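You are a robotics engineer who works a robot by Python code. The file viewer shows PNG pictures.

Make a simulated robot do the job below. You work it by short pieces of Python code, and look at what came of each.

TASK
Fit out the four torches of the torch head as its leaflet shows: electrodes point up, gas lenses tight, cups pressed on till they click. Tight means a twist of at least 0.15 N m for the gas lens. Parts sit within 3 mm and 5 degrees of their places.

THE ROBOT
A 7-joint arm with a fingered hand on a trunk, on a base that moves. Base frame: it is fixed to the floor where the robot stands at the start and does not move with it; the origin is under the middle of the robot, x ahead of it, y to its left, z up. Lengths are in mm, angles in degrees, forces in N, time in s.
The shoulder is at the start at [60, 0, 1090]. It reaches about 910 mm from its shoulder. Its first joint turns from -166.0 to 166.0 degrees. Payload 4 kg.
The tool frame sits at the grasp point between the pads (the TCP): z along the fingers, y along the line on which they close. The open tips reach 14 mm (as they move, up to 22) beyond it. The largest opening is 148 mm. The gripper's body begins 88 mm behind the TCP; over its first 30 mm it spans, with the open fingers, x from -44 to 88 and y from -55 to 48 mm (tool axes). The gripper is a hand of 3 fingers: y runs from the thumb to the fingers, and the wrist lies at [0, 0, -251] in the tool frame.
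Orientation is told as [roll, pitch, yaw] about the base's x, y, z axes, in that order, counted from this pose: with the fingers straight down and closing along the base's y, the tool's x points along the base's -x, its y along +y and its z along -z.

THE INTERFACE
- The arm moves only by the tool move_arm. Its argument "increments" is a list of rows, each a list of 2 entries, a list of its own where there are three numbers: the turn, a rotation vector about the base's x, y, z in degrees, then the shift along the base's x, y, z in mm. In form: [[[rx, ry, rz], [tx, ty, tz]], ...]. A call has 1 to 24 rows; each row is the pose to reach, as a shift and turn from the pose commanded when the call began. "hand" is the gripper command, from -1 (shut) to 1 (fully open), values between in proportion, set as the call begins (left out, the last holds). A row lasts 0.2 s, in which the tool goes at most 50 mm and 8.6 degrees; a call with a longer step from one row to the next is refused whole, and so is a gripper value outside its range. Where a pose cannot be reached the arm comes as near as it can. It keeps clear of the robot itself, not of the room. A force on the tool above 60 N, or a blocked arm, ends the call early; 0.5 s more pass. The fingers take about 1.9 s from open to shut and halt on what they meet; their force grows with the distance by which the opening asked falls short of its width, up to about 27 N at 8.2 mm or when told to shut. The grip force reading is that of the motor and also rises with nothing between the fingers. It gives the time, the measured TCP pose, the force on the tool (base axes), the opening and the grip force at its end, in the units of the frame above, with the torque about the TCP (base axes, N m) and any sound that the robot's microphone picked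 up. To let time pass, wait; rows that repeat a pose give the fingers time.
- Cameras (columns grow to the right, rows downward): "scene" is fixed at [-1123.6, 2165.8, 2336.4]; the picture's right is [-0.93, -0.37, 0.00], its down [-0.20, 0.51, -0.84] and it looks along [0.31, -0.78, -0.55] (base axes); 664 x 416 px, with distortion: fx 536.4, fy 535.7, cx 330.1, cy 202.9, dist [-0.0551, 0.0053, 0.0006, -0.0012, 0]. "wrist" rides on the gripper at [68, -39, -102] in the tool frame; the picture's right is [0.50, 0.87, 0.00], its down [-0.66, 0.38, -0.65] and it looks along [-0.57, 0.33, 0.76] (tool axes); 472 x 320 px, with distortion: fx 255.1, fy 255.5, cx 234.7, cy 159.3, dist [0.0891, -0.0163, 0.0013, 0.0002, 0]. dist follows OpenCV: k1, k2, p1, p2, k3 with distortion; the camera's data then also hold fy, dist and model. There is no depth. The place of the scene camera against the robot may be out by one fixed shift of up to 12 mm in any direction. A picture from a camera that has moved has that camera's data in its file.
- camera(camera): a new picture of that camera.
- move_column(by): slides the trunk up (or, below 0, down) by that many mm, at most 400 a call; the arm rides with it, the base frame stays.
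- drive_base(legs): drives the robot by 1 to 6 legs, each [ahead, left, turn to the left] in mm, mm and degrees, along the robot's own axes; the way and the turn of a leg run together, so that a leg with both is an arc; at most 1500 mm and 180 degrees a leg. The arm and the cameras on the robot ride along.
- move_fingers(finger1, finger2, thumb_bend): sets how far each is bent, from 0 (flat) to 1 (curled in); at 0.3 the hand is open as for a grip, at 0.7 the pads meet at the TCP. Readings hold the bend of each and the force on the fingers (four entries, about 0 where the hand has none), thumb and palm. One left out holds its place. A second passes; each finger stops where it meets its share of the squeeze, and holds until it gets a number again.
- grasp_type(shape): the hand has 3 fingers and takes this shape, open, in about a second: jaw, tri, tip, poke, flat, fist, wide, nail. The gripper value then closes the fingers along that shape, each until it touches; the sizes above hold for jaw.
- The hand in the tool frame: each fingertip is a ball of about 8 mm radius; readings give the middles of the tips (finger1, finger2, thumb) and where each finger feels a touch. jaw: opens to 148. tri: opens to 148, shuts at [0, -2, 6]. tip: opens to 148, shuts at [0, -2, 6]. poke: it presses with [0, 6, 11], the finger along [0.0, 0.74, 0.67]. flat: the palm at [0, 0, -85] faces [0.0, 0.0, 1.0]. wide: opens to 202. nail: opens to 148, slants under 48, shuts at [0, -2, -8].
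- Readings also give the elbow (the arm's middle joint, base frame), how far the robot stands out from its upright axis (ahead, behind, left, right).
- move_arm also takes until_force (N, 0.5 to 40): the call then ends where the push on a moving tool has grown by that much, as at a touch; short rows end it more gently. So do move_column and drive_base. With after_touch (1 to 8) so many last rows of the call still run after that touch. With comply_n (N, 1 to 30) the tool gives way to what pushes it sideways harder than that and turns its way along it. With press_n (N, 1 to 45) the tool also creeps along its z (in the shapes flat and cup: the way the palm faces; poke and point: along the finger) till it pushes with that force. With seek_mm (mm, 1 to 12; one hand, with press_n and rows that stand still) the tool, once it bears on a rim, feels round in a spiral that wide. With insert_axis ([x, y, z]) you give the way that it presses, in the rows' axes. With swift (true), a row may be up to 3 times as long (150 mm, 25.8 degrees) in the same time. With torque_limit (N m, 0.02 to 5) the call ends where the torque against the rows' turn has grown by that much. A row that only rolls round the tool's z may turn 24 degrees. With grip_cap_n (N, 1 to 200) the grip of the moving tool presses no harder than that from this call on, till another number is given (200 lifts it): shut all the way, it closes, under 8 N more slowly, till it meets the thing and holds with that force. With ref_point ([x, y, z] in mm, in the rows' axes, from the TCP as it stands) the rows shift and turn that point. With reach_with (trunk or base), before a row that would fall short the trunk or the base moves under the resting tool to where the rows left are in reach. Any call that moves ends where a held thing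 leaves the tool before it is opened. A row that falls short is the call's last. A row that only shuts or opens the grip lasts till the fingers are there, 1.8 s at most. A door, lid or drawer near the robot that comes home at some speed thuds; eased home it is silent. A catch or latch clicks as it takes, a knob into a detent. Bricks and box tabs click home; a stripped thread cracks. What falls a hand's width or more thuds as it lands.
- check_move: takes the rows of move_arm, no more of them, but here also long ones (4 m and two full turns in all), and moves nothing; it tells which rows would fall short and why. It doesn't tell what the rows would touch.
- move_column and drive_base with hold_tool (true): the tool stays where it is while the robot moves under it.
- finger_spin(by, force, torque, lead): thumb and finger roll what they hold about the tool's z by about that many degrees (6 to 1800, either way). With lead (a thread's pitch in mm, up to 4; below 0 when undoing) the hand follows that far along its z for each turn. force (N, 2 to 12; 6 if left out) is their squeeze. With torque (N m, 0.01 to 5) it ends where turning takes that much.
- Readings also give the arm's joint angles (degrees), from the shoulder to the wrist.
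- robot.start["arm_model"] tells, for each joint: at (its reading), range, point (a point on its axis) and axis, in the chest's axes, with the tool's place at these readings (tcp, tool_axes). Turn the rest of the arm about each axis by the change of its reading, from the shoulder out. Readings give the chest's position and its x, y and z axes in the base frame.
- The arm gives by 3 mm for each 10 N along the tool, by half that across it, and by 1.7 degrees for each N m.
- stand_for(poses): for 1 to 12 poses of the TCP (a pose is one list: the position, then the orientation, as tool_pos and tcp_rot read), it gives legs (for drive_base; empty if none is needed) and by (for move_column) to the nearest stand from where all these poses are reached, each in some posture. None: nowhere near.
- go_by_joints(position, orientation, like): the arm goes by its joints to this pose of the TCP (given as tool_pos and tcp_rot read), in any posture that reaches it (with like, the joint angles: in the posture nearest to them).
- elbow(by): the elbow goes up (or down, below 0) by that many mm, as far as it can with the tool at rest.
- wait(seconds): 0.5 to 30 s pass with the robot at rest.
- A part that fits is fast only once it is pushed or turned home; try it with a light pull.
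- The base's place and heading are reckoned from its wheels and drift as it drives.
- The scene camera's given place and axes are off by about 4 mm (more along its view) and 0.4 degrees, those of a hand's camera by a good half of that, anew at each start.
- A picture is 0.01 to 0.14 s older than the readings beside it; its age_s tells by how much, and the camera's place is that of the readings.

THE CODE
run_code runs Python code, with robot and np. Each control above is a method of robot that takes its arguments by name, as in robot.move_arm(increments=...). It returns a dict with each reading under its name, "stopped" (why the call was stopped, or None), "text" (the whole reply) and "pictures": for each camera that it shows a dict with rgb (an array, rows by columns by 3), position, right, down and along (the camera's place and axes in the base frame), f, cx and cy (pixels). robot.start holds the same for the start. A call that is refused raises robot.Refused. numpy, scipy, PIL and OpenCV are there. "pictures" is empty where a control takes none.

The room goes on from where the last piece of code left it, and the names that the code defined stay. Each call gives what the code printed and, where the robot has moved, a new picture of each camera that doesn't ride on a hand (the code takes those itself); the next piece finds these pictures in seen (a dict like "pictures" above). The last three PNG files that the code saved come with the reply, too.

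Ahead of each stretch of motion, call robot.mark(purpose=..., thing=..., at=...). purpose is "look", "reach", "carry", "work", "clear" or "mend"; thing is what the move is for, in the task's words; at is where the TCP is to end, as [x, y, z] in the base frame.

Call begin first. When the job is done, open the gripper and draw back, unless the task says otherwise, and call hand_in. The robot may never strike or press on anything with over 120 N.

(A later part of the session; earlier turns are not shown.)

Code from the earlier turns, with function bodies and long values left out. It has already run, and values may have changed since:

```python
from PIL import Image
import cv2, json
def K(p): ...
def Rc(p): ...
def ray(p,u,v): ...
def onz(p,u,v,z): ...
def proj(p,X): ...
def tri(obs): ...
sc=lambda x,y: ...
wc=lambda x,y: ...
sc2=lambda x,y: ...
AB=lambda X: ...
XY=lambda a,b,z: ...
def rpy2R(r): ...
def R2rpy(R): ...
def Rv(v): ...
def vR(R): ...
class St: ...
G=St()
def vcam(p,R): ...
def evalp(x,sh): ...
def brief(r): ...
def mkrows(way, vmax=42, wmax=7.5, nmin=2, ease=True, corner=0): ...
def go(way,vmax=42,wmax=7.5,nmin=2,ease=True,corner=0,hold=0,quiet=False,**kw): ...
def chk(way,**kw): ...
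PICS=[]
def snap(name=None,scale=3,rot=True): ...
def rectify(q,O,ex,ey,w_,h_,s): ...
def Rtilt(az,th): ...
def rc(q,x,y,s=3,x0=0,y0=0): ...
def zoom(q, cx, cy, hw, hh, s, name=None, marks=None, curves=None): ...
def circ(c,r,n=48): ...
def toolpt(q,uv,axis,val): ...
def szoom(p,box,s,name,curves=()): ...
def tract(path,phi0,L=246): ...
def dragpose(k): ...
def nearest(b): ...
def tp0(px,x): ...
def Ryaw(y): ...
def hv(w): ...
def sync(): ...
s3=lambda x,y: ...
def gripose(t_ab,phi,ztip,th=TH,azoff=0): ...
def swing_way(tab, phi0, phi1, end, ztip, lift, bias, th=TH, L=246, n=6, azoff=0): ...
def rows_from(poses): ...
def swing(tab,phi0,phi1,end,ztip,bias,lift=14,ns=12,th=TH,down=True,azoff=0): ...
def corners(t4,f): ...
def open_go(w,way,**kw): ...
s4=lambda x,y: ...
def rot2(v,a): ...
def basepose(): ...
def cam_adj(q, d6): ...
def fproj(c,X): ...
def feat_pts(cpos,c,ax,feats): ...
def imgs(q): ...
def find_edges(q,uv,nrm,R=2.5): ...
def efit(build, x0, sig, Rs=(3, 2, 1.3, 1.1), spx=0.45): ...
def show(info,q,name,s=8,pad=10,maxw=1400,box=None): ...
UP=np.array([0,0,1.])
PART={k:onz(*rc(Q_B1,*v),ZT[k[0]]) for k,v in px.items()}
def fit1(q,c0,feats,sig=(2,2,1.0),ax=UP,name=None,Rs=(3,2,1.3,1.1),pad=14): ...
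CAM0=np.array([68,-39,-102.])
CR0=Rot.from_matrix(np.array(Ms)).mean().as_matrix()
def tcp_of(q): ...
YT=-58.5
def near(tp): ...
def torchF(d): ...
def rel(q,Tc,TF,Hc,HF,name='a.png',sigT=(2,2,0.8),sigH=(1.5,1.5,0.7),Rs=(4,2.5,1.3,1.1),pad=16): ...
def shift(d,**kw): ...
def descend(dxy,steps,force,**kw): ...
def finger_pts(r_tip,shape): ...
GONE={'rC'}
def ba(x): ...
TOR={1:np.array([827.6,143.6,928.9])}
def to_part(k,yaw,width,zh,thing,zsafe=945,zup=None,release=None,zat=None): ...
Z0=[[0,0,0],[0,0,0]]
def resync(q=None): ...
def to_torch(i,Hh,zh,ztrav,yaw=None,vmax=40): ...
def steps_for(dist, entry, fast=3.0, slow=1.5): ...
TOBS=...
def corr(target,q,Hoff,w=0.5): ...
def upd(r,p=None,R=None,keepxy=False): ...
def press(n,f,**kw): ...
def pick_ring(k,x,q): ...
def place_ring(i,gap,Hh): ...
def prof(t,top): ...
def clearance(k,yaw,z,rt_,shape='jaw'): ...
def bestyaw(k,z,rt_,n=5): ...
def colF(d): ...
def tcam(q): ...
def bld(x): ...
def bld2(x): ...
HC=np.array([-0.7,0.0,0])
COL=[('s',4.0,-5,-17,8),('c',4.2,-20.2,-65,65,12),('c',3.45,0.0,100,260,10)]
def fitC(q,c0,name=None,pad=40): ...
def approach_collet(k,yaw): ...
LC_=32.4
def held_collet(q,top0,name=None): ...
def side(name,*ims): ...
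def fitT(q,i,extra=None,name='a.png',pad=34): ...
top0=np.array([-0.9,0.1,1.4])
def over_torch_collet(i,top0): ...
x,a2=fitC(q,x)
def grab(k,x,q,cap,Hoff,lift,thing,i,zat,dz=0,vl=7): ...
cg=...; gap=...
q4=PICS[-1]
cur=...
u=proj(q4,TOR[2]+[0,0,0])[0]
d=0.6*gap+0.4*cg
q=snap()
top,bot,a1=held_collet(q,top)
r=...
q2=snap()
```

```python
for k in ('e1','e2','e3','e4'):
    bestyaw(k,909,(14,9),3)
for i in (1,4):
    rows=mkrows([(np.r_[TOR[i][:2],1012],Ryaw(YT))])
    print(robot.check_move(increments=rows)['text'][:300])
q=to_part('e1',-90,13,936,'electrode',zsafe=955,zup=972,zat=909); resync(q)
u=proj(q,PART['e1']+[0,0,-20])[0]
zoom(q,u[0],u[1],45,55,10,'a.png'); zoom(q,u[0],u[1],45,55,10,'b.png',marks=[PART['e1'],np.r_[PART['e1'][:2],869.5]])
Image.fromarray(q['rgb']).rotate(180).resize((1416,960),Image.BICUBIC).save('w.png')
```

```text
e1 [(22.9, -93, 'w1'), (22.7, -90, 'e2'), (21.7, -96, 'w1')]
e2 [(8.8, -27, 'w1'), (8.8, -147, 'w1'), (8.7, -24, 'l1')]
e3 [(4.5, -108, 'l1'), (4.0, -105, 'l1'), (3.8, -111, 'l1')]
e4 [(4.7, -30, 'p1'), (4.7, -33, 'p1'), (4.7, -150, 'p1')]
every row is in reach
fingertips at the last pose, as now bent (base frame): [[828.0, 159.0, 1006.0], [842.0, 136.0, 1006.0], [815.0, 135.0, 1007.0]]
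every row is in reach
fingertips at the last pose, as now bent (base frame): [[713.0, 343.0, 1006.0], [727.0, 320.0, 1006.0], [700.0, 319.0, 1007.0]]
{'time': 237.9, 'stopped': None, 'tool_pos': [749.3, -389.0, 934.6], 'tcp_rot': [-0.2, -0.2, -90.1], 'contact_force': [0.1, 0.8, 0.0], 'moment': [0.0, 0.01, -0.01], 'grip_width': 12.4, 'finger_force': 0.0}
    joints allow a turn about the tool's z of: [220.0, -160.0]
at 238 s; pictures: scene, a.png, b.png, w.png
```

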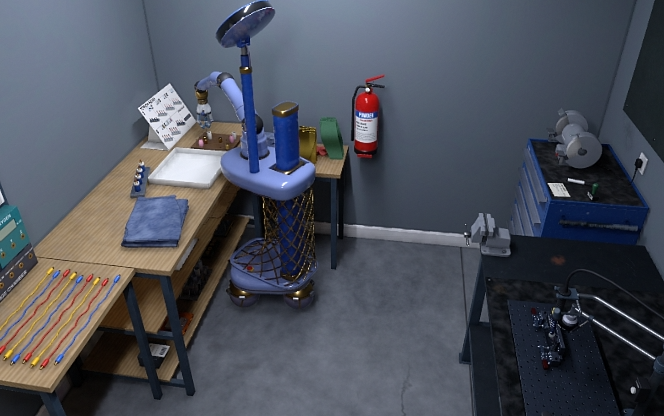

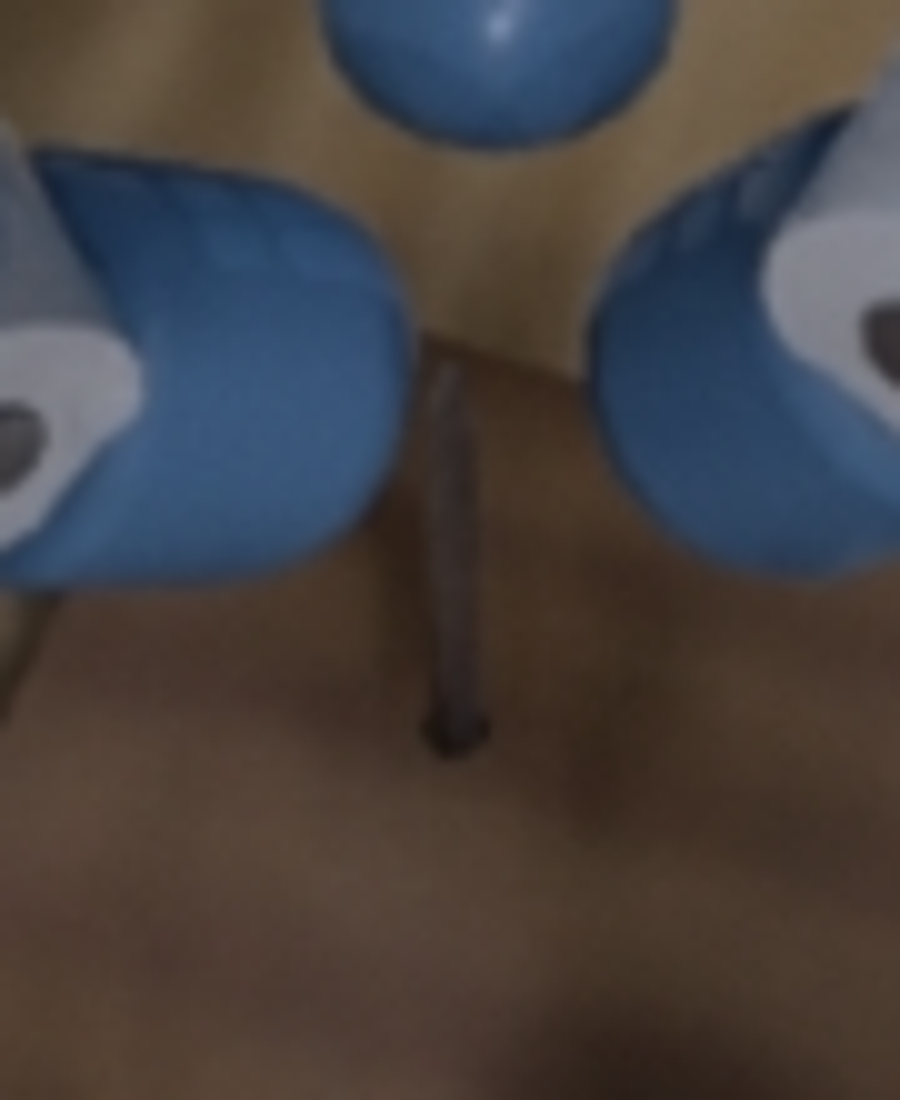

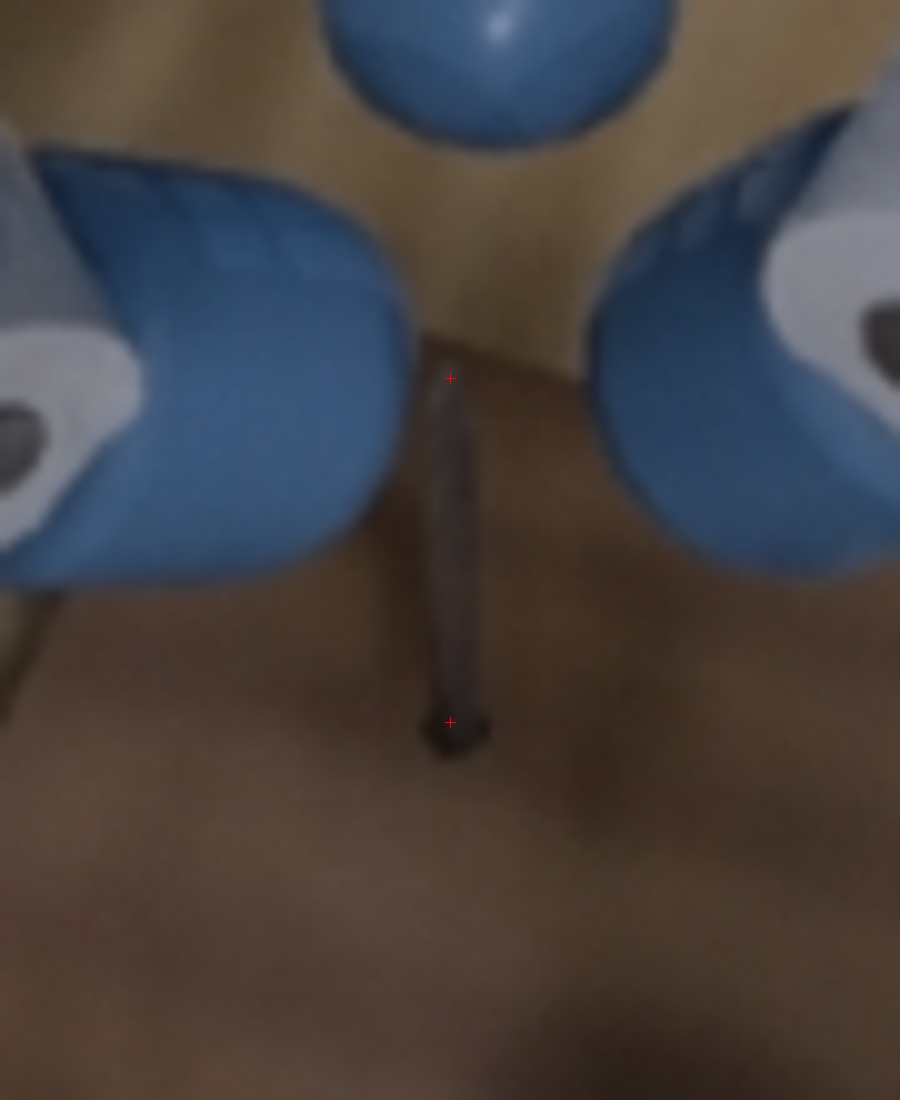

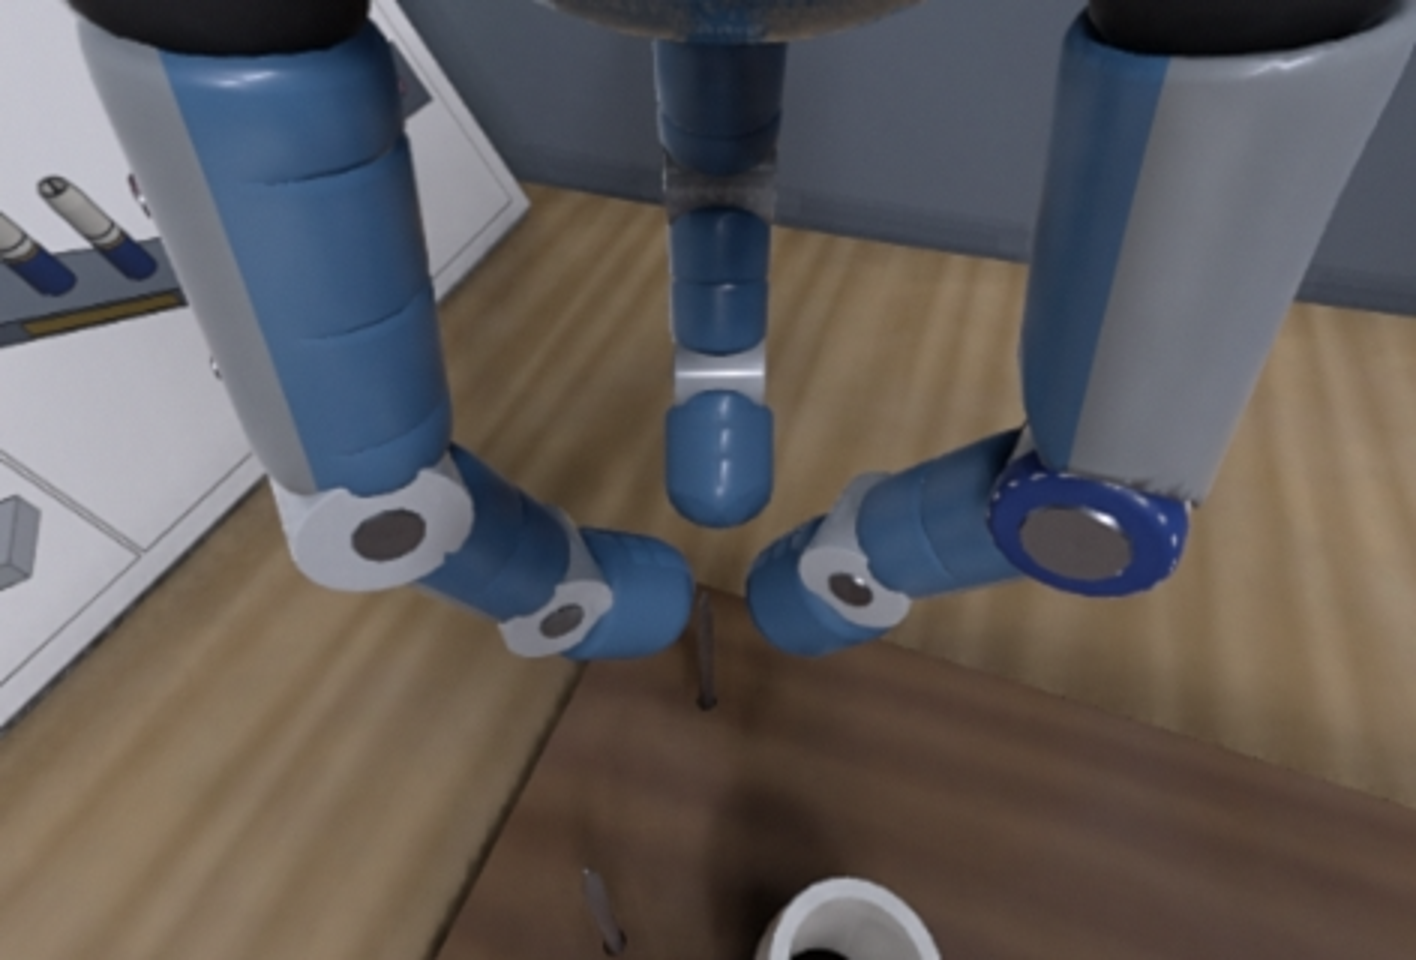

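```python
print(CAM0,CR0)
def zraw(x0,y0,s,px,py): return 471-(x0+(px+.5)/s-.5), 319-(y0+(py+.5)/s-.5)
a,x0,y0=zoom(q,u[0],u[1],45,55,10)
h=onz(q,*zraw(x0,y0,10,456,730),869.5); t=onz(q,*zraw(x0,y0,10,449,368),913.5)
tc,Rq=tcp_of(q); print(h,t,tc,Rq.T@(h-tc),Rq.T@(t-tc))
print(fproj(tcam(q),np.array([[0,0,6.],[0,0,22],[0,0,65],[-0.7,0,6]])))
```

```text
[  68.  -39. -102.] [[ 0.5   0.87 -0.  ]
 [-0.66  0.38 -0.65]
 [-0.57  0.33  0.76]]
[ 748.15 -387.83  869.5 ] [ 749.16 -388.69  913.5 ] [ 747.81 -388.72  935.76] [ 1.1   0.58 66.26] [ 0.1   1.43 22.26]
[[234.26 137.61]
 [234.29 120.95]
 [234.34  87.16]
 [233.6  138.55]]
at 238 s; pictures: none, as the robot has not moved
```

```python
HE=np.array([-0.55,-0.95,0])
def fitE(q,c0,h1=34,name=None,h0=4):
    c0=np.r_[c0[:2],869.5]
    F=[('s',1.55,h0,h1,14),('c',2.15,0,-110,110,12)]
    b=lambda x:[(q,q,x[:3],np.array([x[3],x[4],1.]),F)]
    x,_,_=efit(b,np.r_[c0,0,0],(1.5,1.5,0.3,.02,.02),Rs=(2.2,1.6))
    x,sd_,inf=efit(b,x,(1.5,1.5,0.3,.02,.02),Rs=(1.2,1.0))
    tc,Rq=tcp_of(q); print('hole',x[:3],'tilt',np.degrees(x[3:]),round(inf['rms'],2),'in tool',Rq.T@(x[:3]-tc))
    return x[:3],show(inf,q,name,s=10,pad=24)
x,a1=fitE(q,h)
d=corr(x,q,HE,0.65); d[2]=909-G.p[2]; print(d)
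r=go([(G.p+[d[0],d[1],-6],G.R),(G.p+d,G.R)],vmax=6,until_force=2)
q=snap(); x,a2=fitE(q,x,h1=14); side('a.png',a1,a2); zoom(q,233,128,40,50,10,'b.png')
```

```text
hole [ 748.28 -387.87  869.53] tilt [0.17 0.23] 0.32 in tool [ 1.05  0.71 66.23]
[  1.12   1.29 -26.67]
{'time': 239.5, 'stopped': None, 'tool_pos': [750.0, -387.1, 907.6], 'tcp_rot': [-0.2, -0.2, -90.1], 'contact_force': [0.1, 0.8, -0.9], 'moment': [0.03, 0.03, 0.03], 'grip_width': 12.4, 'finger_force': 0.0}
    joints allow a turn about the tool's z of: [220.0, -160.0]
hole [ 748.6  -386.75  869.49] tilt [0.15 0.09] 0.18 in tool [-0.03 -0.22 38.56]
at 240 s; pictures: scene, a.png, b.png
```

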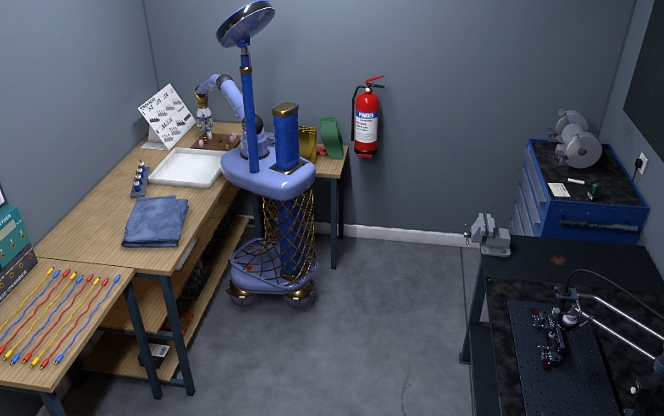

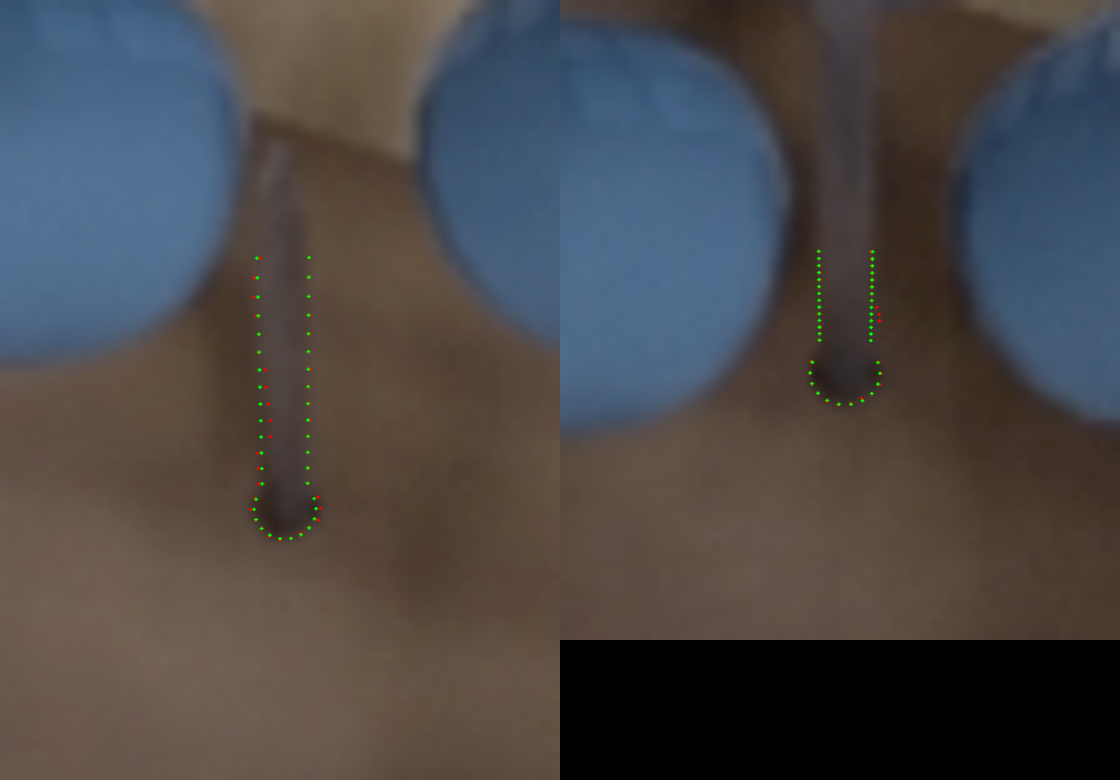

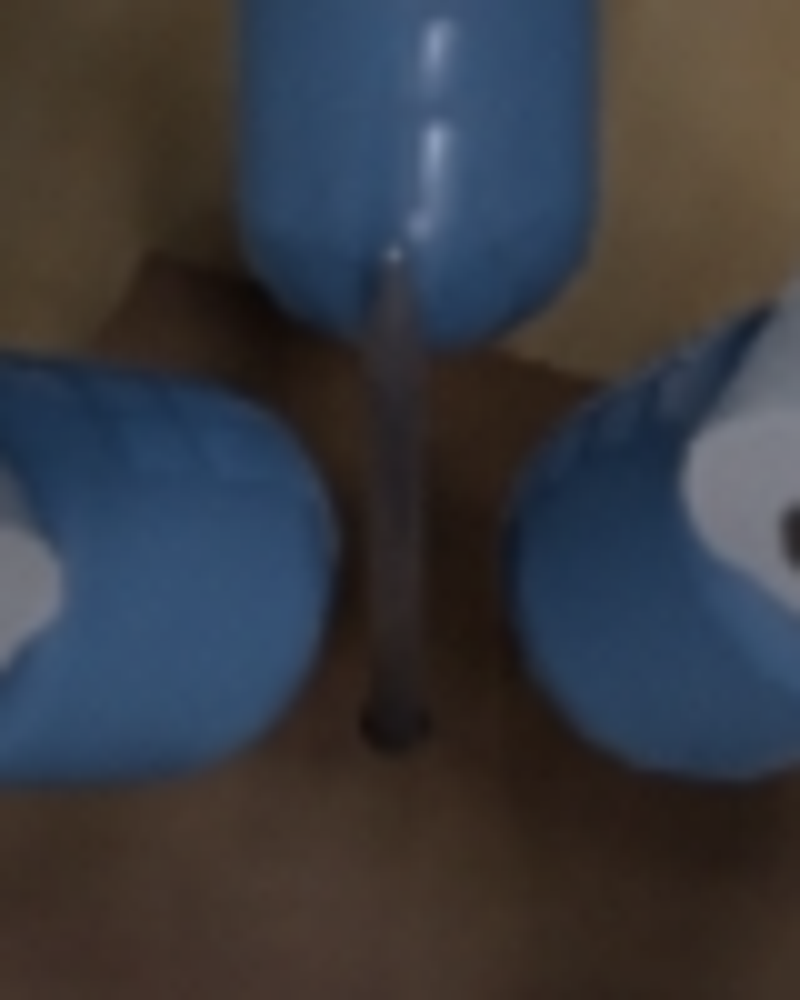

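```python
HE=np.array([-0.75,-1.3,0])
tc,Rq=tcp_of(q); d=(x-tc-Rq@HE)*[0.9,0.9,0]; print(d)
r=robot.move_arm(increments=[[[0,0,0],d.round(2).tolist()]]*3,hand=-1,grip_cap_n=3); upd(r,G.p+d,G.R); brief(r); print(r['finger forces'],r['fingertips'])
q=snap(); zoom(q,233,128,40,50,10,'b.png')
```

```text
[ 0.86  0.56 -0.  ]
{'time': 240.6, 'stopped': None, 'tool_pos': [750.9, -387.7, 908.0], 'tcp_rot': [-0.2, -0.2, -90.1], 'contact_force': [0.0, 0.3, -0.4], 'moment': [0.0, 0.0, 0.01], 'grip_width': 0.0, 'finger_force': 2.7}
    mean force: [-0.12, -0.01, 0.77]
    touch: [[-0.2, 1.4, 6.0], [-3.1, 2.3, 6.0], [-1.1, -0.8, 5.5]]
    joints allow a turn about the tool's z of: [220.0, -160.0]
[2.8, 2.9, 0.1, 0.0, 2.4, 0.0] [[7.2, 2.4, 6.0], [-7.7, 4.8, 6.1], [-1.0, -6.8, 5.9]]
at 241 s; pictures: scene, b.png
```

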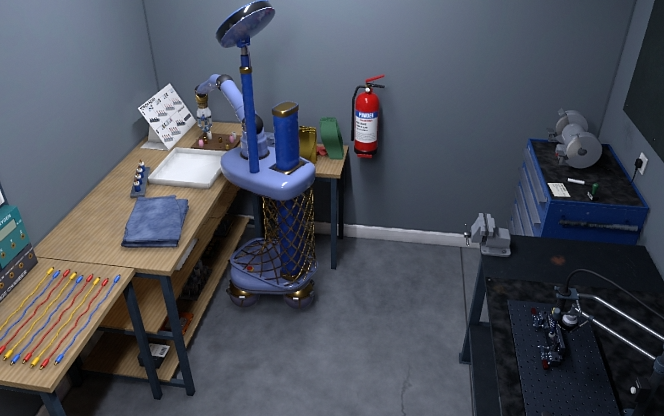

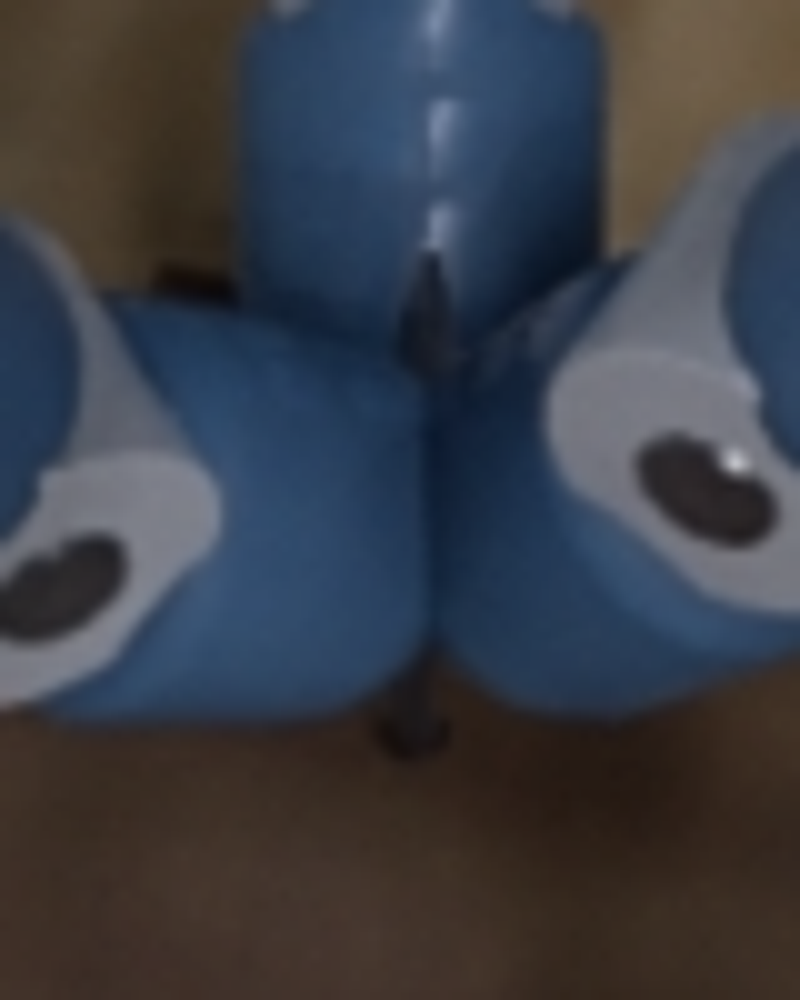

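```python
GONE.add('e1')
robot.mark(purpose='carry',thing='electrode',at=[round(TOR[1][0]),round(TOR[1][1]),962])
r=go([(G.p+[0,0,20],G.R)],vmax=6); print(r['finger forces'],r['fingertips'])
q=snap(); zoom(q,233,118,40,55,10,'b.png'); qe=q
```

```text
{'time': 241.9, 'stopped': None, 'tool_pos': [750.2, -386.6, 928.6], 'tcp_rot': [-0.2, -0.2, -90.1], 'contact_force': [0.2, 0.5, -0.5], 'moment': [-0.03, 0.01, -0.02], 'grip_width': 0.0, 'finger_force': 3.0}
    touch: [[0.5, 1.2, 6.2], [-1.7, 1.3, 6.6], [-0.5, -0.4, 5.7]]
    joints allow a turn about the tool's z of: [220.0, -160.0]
[2.6, 2.8, 0.0, 0.0, 2.4, 0.0] [[7.2, 2.4, 6.0], [-7.7, 4.8, 6.1], [-1.0, -6.8, 5.9]]
at 242 s; pictures: scene, b.png
```

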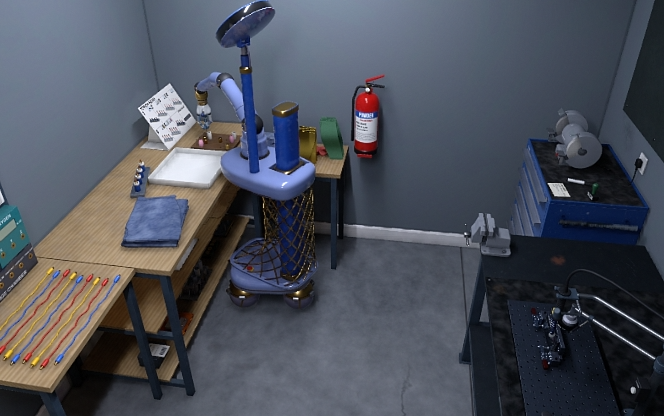

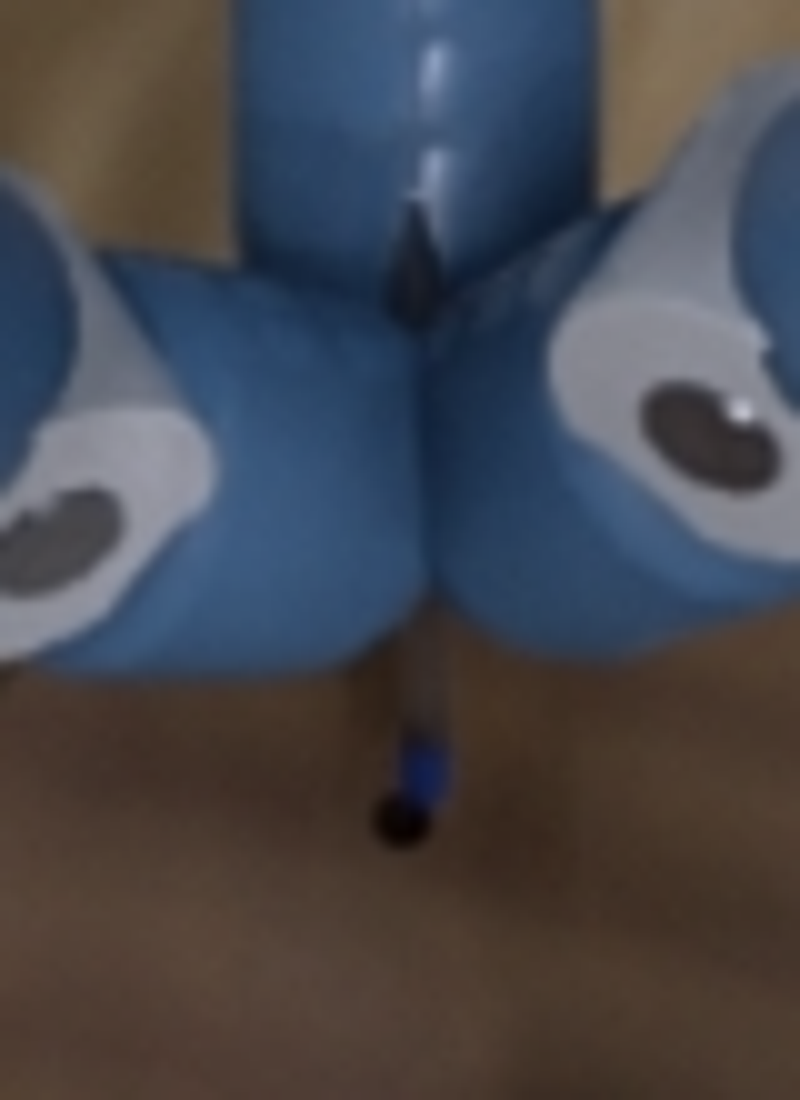

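```python
a,x0,y0=zoom(q,233,118,40,55,10); c=tcam(q)
def tool_at(q,u,v,z):
    c=tcam(q); n=cv2.undistortPoints(np.array([[[u,v]]],float),np.array([[c['f'],0,c['cx']],[0,c['fy'],c['cy']],[0,0,1]]),np.array(c['dist'],float))[0,0]
    d=n[0]*c['right']+n[1]*c['down']+c['along']; return c['position']+d*(z-c['position'][2])/d[2]
EV=np.array([-0.866,0.5,0]); EL=np.array([0.5,0.866,0])
for z in (-7,-5.5,-4): X=tool_at(q,*zraw(x0,y0,10,413,200),z); print('tip',X,X@EV,X@EL)
for z in (47,49,50.5,52,54): X=tool_at(q,*zraw(x0,y0,10,424,786),z); print('bot',X,X@EV,X@EL)
def held_el(q,zb=50.5,b0=None,name=None):
    g=np.r_[HE[:2],6.]
    def bld(x):
        ax=g-x; return [(q,tcam(q),x,ax,[('c',1.55,0,-80,80,12),('s',1.55,0.5,7,6)])]
    b0=np.r_[HE[:2],zb] if b0 is None else b0
    x,_,_=efit(bld,b0,[1.5,1.5,.05],Rs=(3,2))
    x,sd_,inf=efit(bld,x,[1.5,1.5,.05],Rs=(1.3,1.0))
    print('bottom',x,'view/lat',round(x@EV,2),round(x@EL,2),round(inf['rms'],2)); return x,show(inf,q,name,s=14,pad=18)
bot,a1=held_el(q,name='a.png')
print(LC_,COL)
```

```text
tip [-0.47 -0.89 -7.  ] -0.04121601175916567 -1.0089848997144473
tip [-1.55 -0.29 -5.5 ] 1.1958384722656812 -1.0284846612888867
tip [-2.63  0.31 -4.  ] 2.432892956290532 -1.0479844228633202
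bot [ 1.88 -3.46 47.  ] -3.355434731200347 -2.058735317633041
bot [ 0.99 -2.98 49.  ] -2.348286204102361 -2.089402905789195
bot [ 0.32 -2.63 50.5 ] -1.592924808778871 -2.1124035969063084
bot [-0.34 -2.27 52.  ] -0.837563413455381 -2.1354042880234223
bot [-1.23 -1.79 54.  ] 0.16958511364259587 -2.1660718761795628
bottom [ 0.1  -2.53 50.5 ] view/lat -1.35 -2.14 0.16
32.4 [('s', 4.0, -5, -17, 8), ('c', 4.2, -20.2, -65, 65, 12), ('c', 3.45, 0.0, 100, 260, 10)]
at 242 s; pictures: a.png
```

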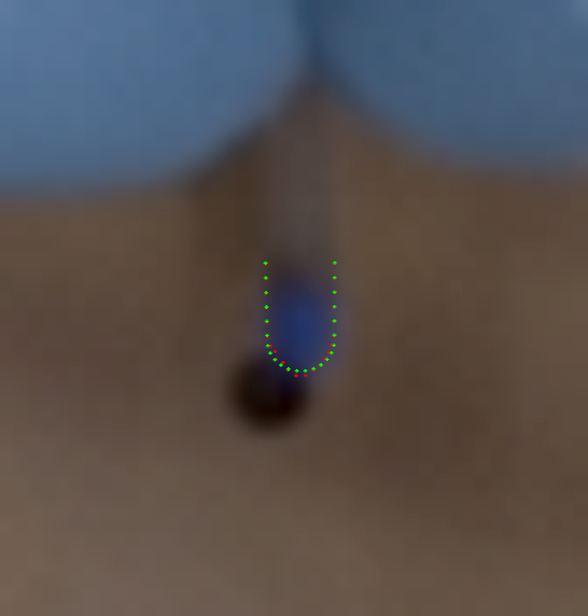

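```python
ZB=51.0
bot,a1=held_el(q,ZB)
CT=[('c',3.4,0.0,100,260,12),('s',4.0,-4,-11,6),('c',4.0,-14.0,-60,60,8)]
def look_el(i,bot,zb=None,feats=None):
    q=snap(); b,a1=held_el(q,zb or ZB,b0=np.r_[bot[:2],zb or ZB]); Tn=fitT(q,i,extra=[],name=None); TOBS[i].append(Tn); TOR[i]=np.mean(TOBS[i],0)
    tc,Rq=tcp_of(q); ct=Tn+[0,0,14]
    u=proj(q,ct)[0]; a,_,_=zoom(q,u[0],u[1]+2,22,28,20); a=(255*(a/255.)**0.75).astype(np.uint8)
    c,_,_=zoom(q,u[0],u[1]+2,22,28,20,curves=[circ(ct,3.4),circ(ct,2.35),circ(Tn,7),circ(tc+Rq@b,1.55)]); c=(255*(c/255.)**0.75).astype(np.uint8)
    side('a.png',a,c)
    gap=ct-tc-Rq@b; cg=TOR[i]+[0,0,14]-G.p-G.R@b; gt=Rq.T@gap
    print('gap',gap,'view/lat',round(gt@EV,2),round(gt@EL,2),'cmd gap',cg,'z cam/tool/cmd',tc[2],G.mp[2],G.p[2]); return q,b,gap,cg
q=to_torch(1,bot,998.5,1008,vmax=36)
q,bot,gap,cg=look_el(1,bot)
```

```text
bottom [-0.09 -2.42 51.  ] view/lat -1.13 -2.13 0.16
{'time': 246.2, 'stopped': None, 'tool_pos': [830.9, 145.1, 998.7], 'tcp_rot': [0.1, 0.0, -58.8], 'contact_force': [-0.8, 0.2, -0.7], 'moment': [0.0, 0.03, 0.0], 'grip_width': 0.7, 'finger_force': 3.1}
    touch: [[-0.1, 0.6, 6.5], [-3.3, 1.9, 5.1], [-1.2, -1.4, 6.0]]
    joints allow a turn about the tool's z of: [190.0, -170.0]
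[2.7, 3.1, 0.1, 0.1, 2.0, 0.1]
bottom [ 0.81 -2.73 51.  ] view/lat -2.06 -1.96 0.68
torch [826.72 143.66 929.06] 0.18
gap [ 0.08 -1.02 -5.22] view/lat 0.56 -0.87 cmd gap [ 0.61 -0.51 -4.35] z cam/tool/cmd 999.2960683912472 998.7 998.5
at 246 s; pictures: scene, a.png
```

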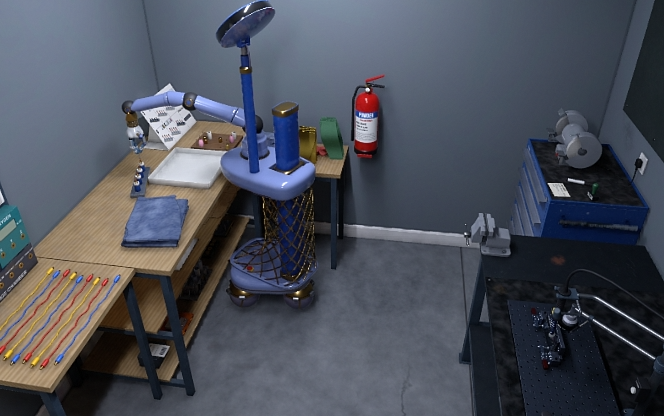

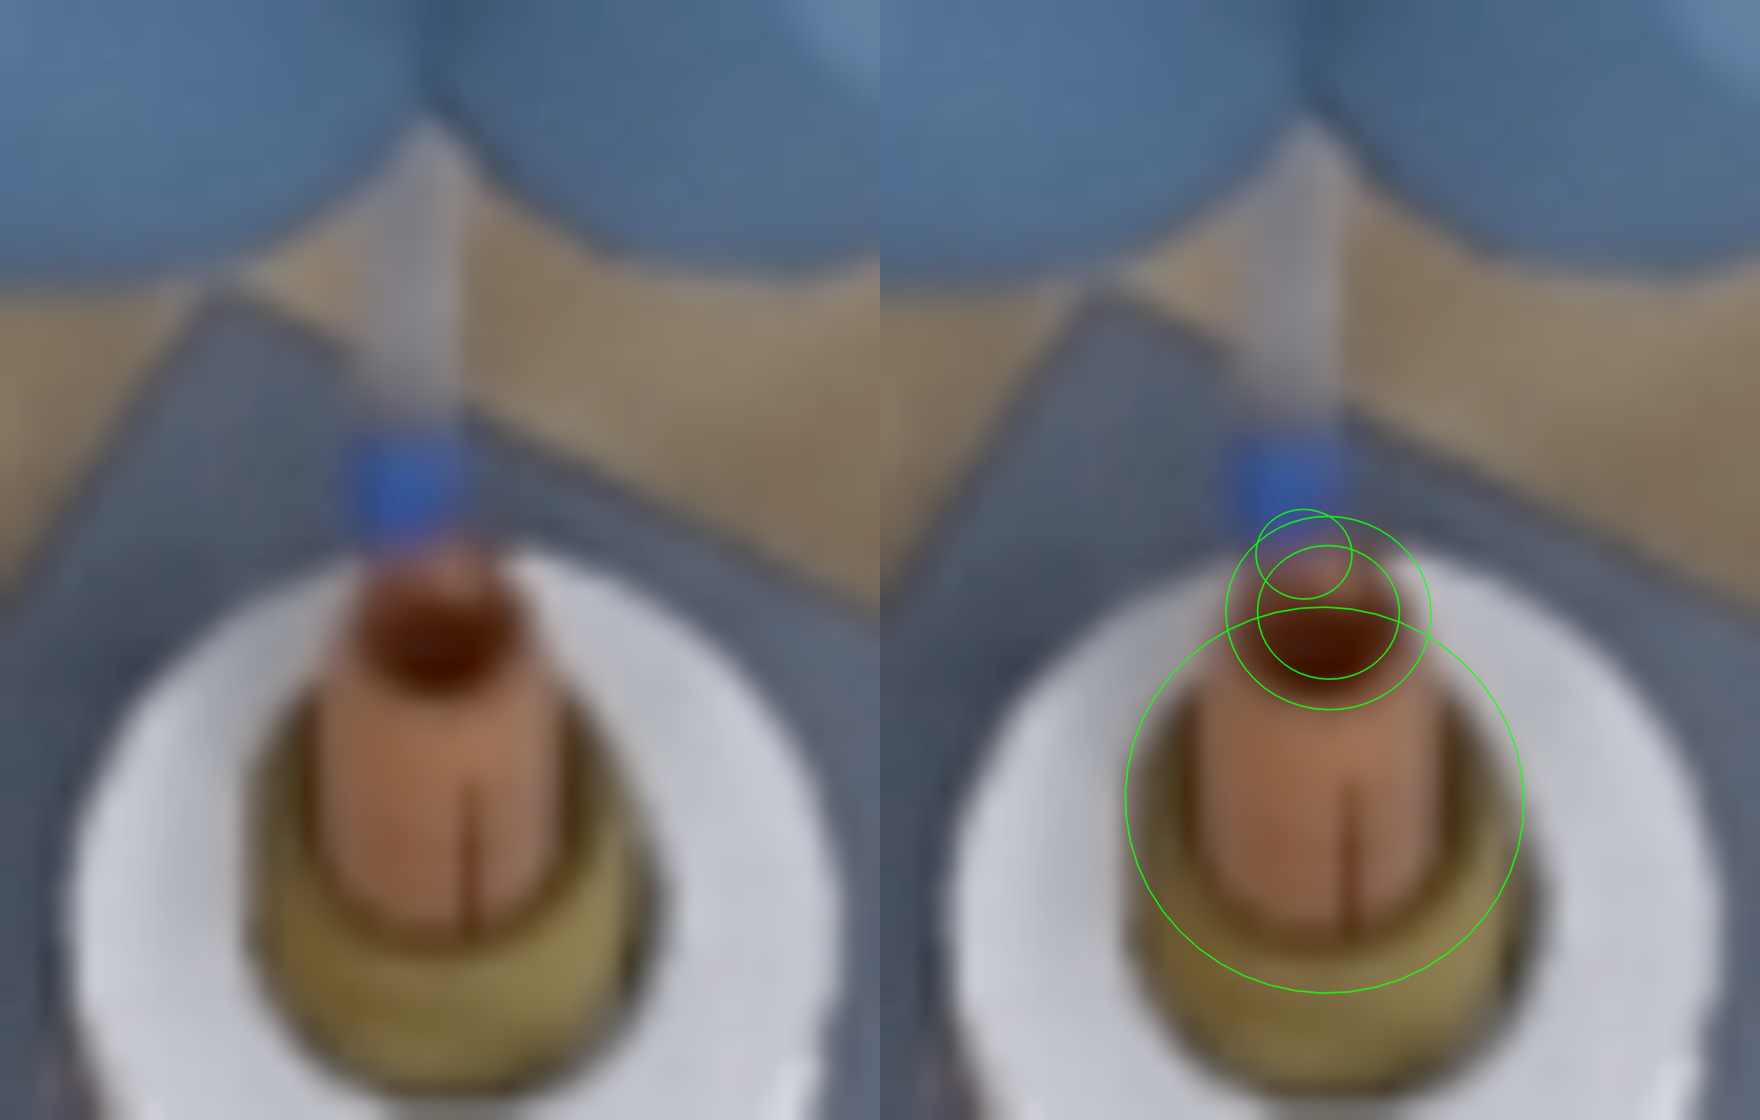

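```python
def blue_c(q,u0=231.,v0=95.,hw=7,hh=9):
    a=q['rgb'].astype(float); U,V=np.meshgrid(np.arange(int(u0-hw),int(u0+hw)+1),np.arange(int(v0-hh),int(v0+hh)+1))
    p=a[V,U]; b=(p[...,2]-0.5*(p[...,0]+p[...,1]))/(p.sum(-1)/3+25)
    k=np.unravel_index(b.argmax(),b.shape); w=np.clip(b-0.5*b.max(),0,None)*(np.hypot(U-U[k],V-V[k])<5)
    return np.array([(w*U).sum(),(w*V).sum()])/w.sum(), b.max()
for qq in (qe,q):
    c_,m=blue_c(qq); print(c_,m)
    for z in (46,47,48):
        X=tool_at(qq,*c_,z); print(z,X@EV,X@EL)
print(fproj(tcam(qe),np.array([[-0.09,-2.42,51.]])))
# collet top
Tn=TOBS[1][-1]
x,sd_,inf=efit(lambda y:[(q,q,y,UP,[('s',4.0,-4,-11,6),('c',4.0,-14.0,-60,60,10),('c',2.75,0,-70,70,10)])],Tn+[0,0,14],(1,1,0.1),Rs=(1.5,1.1)); print(x,Tn,inf['rms']); show(inf,q,'a.png',s=20,pad=14);
```

```text
[231.09  95.81] 0.7727272727272727
46 -3.208873754719689 -2.027534894445246
47 -2.700906685494825 -2.0427614815698747
48 -2.1929396162699613 -2.0579880686945033
[232.45  96.99] 0.8338983050847458
46 -2.4108340492723386 -1.1753678548712103
47 -1.8974748198755351 -1.1848365565933108
48 -1.3841155904787317 -1.1943052583154115
[[231.02  95.15]]
[826.45 144.11 943.07] [826.72 143.66 929.06] 0.35022876184508117
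at 246 s; pictures: a.png
```

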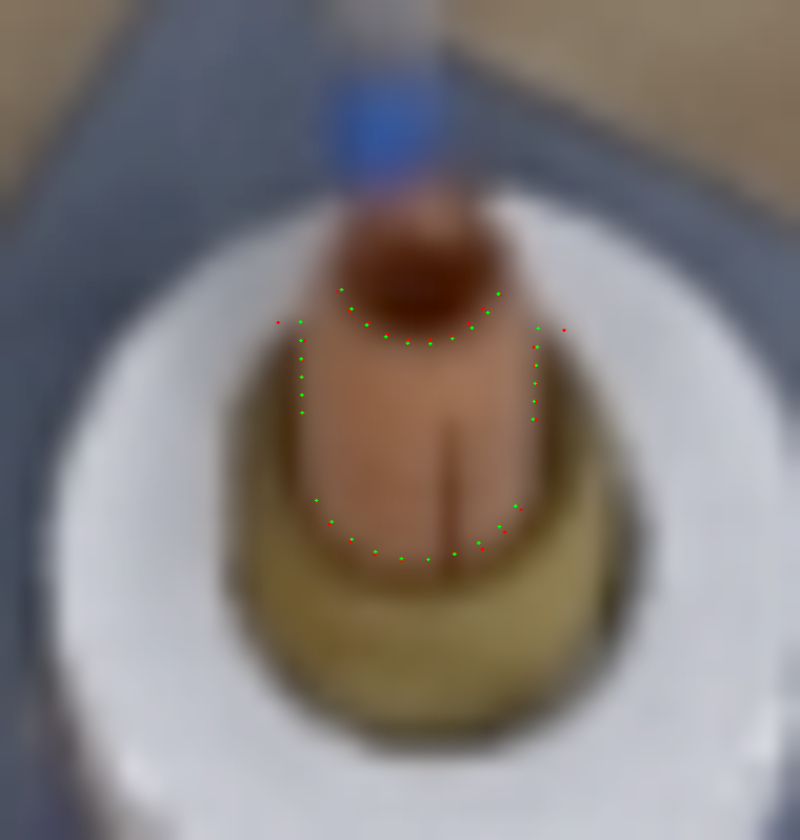

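```python
CF=[('s',4.0,-5,-11,6),('c',4.0,-14.0,-60,60,10),('c',2.75,0,-70,70,10)]
def look_el(i,zb=None,q=None,blue=None):
    q=q or snap(); zb=zb or ZB
    c_,m=blue_c(q) if blue is None else (blue,1); b=tool_at(q,c_[0],c_[1]-0.62,zb)
    Tn=fitT(q,i,extra=[],name=None)
    ct,_,inf=efit(lambda y:[(q,q,y,UP,CF)],Tn+[0,0,14],(1,1,0.1),Rs=(1.5,1.1))
    tc,Rq=tcp_of(q)
    u=proj(q,ct)[0]; a,_,_=zoom(q,u[0],u[1]+2,20,24,18); a=(255*(a/255.)**0.75).astype(np.uint8)
    c,_,_=zoom(q,u[0],u[1]+2,20,24,18,curves=[circ(ct,2.75),circ(tc+Rq@b,1.55)]); c=(255*(c/255.)**0.75).astype(np.uint8)
    side('a.png',a,c)
    gap=ct-tc-Rq@b; gt=Rq.T@gap; cg=TOR[i]+[0,0,14]-G.p-G.R@b
    print('blue',c_,round(m,2),'bot v/l',round(b@EV,2),round(b@EL,2),'collet off',ct-Tn,'\n gap',gap,'view/lat',round(gt@EV,2),round(gt@EL,2),'cmd gap',cg,'z cam/tool/cmd',round(tc[2],1),G.mp[2],G.p[2]); return q,b,gap,cg,Tn
q,bot,gap,cg,Tn=look_el(1,q=q)
d=0.8*gap+0.2*cg
r=descend(d[:2],[1.4,1.2,0.6],1.8)
q,bot,gap,cg,Tn=look_el(1)
```

```text
torch [826.7  143.67 929.16] 0.18
blue [232.45  96.99] 0.83 bot v/l -0.28 -1.22 collet off [-0.29  0.46 14.  ] 
 gap [-2.15 -0.33 -5.13] view/lat -1.73 -1.34 cmd gap [-1.31 -0.31 -4.35] z cam/tool/cmd 999.3 998.7 998.5
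{'time': 247.7, 'stopped': "stopped in row 3: the force on the tool changed by as much as was asked; the commanded pose now lies on the row's line, as far along as the tool got", 'tool_pos': [827.9, 144.2, 998.2], 'tcp_rot': [0.1, 0.0, -58.9], 'contact_force': [-0.1, -0.4, 1.3], 'moment': [0.02, 0.01, 0.02], 'grip_width': 0.0, 'finger_force': 3.1}
    touch: [[-0.4, 1.0, 6.6], [-2.2, 1.1, 5.4], [-1.5, -1.2, 7.0]]
    joints allow a turn about the tool's z of: [190.0, -170.0]
    stopped in row 3: the force on the tool changed by as much as was asked; the commanded pose now lies on the row's line, as far along as the tool got
torch [826.03 144.11 929.22] 0.2
blue [228.4   98.85] 0.78 bot v/l 1.04 -3.88 collet off [-0.04 -0.41 14.  ] 
 gap [ 0.46  2.28 -5.16] view/lat -0.7 2.2 cmd gap [ 0.78  2.99 -4.05] z cam/tool/cmd 999.4 998.2 998.2
at 248 s; pictures: scene, a.png
```

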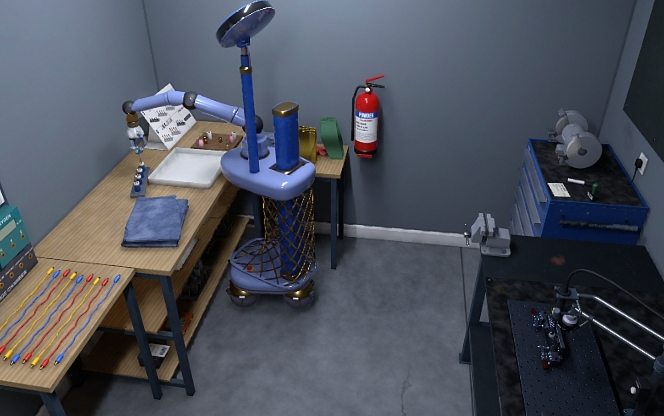

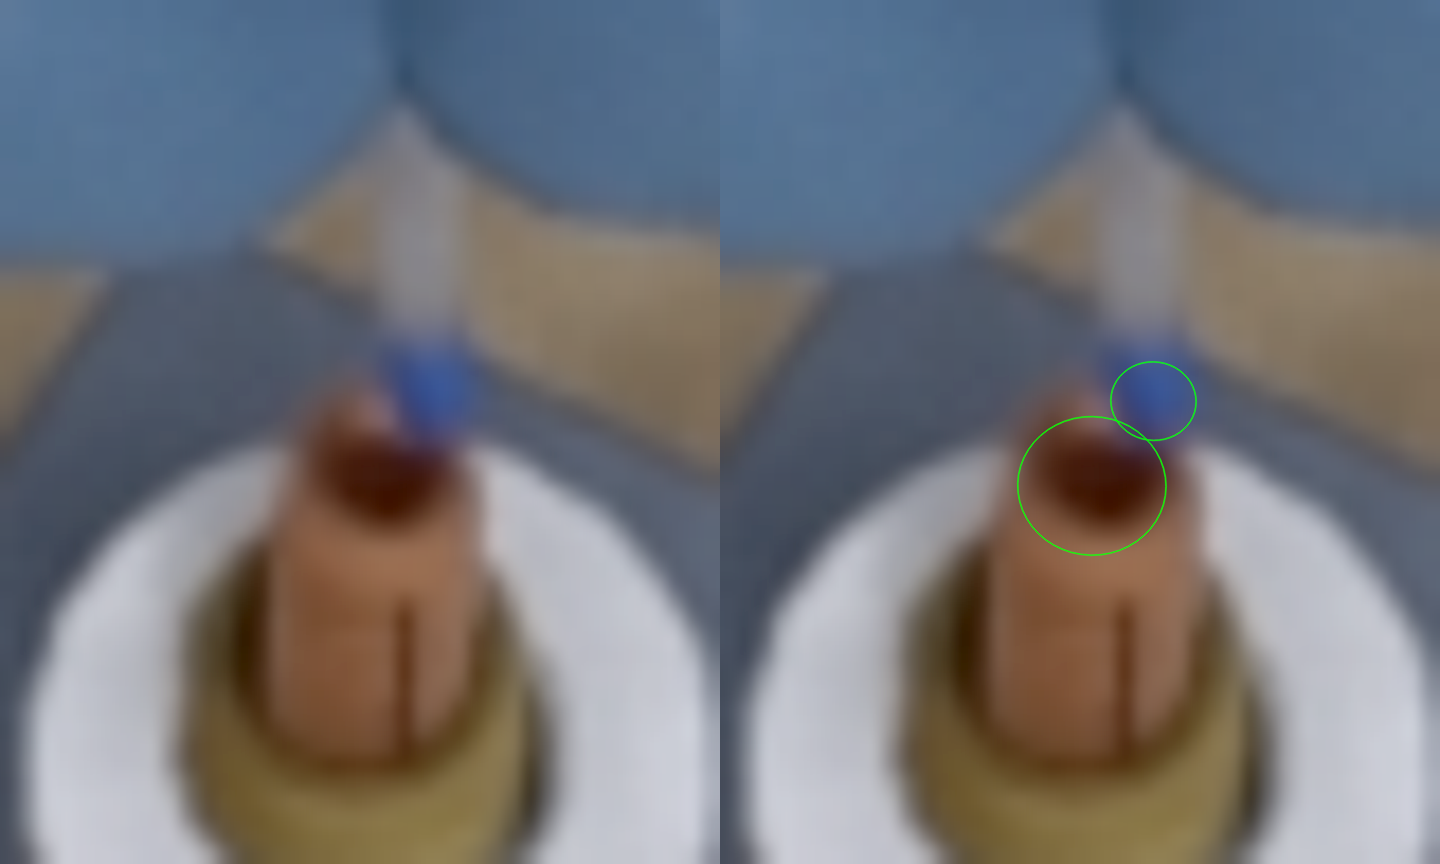

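```python
robot.mark(purpose='carry',thing='electrode',at=[round(TOR[1][0]),round(TOR[1][1]),962])
ZB=55.3
print(Rq@EV,Rq@EL)
Rq=G.R; d=Rq@(-1.6*EV+0.9*EL)
r=go([(G.p+[0.3*d[0],0.3*d[1],2.2],G.R),(G.p+[d[0],d[1],2.4],G.R)],vmax=2.5,ease=False)
q,bot,gap,cg,Tn=look_el(1)
```

```text
[ 0.5  -0.87  0.  ] [ 0.87  0.5  -0.  ]
{'time': 248.3, 'stopped': None, 'tool_pos': [828.3, 145.9, 1000.2], 'tcp_rot': [0.1, 0.1, -58.9], 'contact_force': [-0.1, -0.6, 0.2], 'moment': [0.01, -0.03, 0.01], 'grip_width': 0.0, 'finger_force': 3.5}
    touch: [[0.0, 0.7, 5.7], [-1.6, 1.9, 5.6], [-1.4, -0.8, 6.9]]
    joints allow a turn about the tool's z of: [190.0, -170.0]
torch [827.94 144.12 929.16] 0.19
blue [228.96  97.75] 0.8 bot v/l 2.47 -3.6 collet off [-0.08  0.03 14.  ] 
 gap [-0.37  1.51 -3.25] view/lat -1.05 1.14 cmd gap [ 0.37  1.87 -2.15] z cam/tool/cmd 1001.7 1000.2 1000.6
at 248 s; pictures: scene, a.png
```

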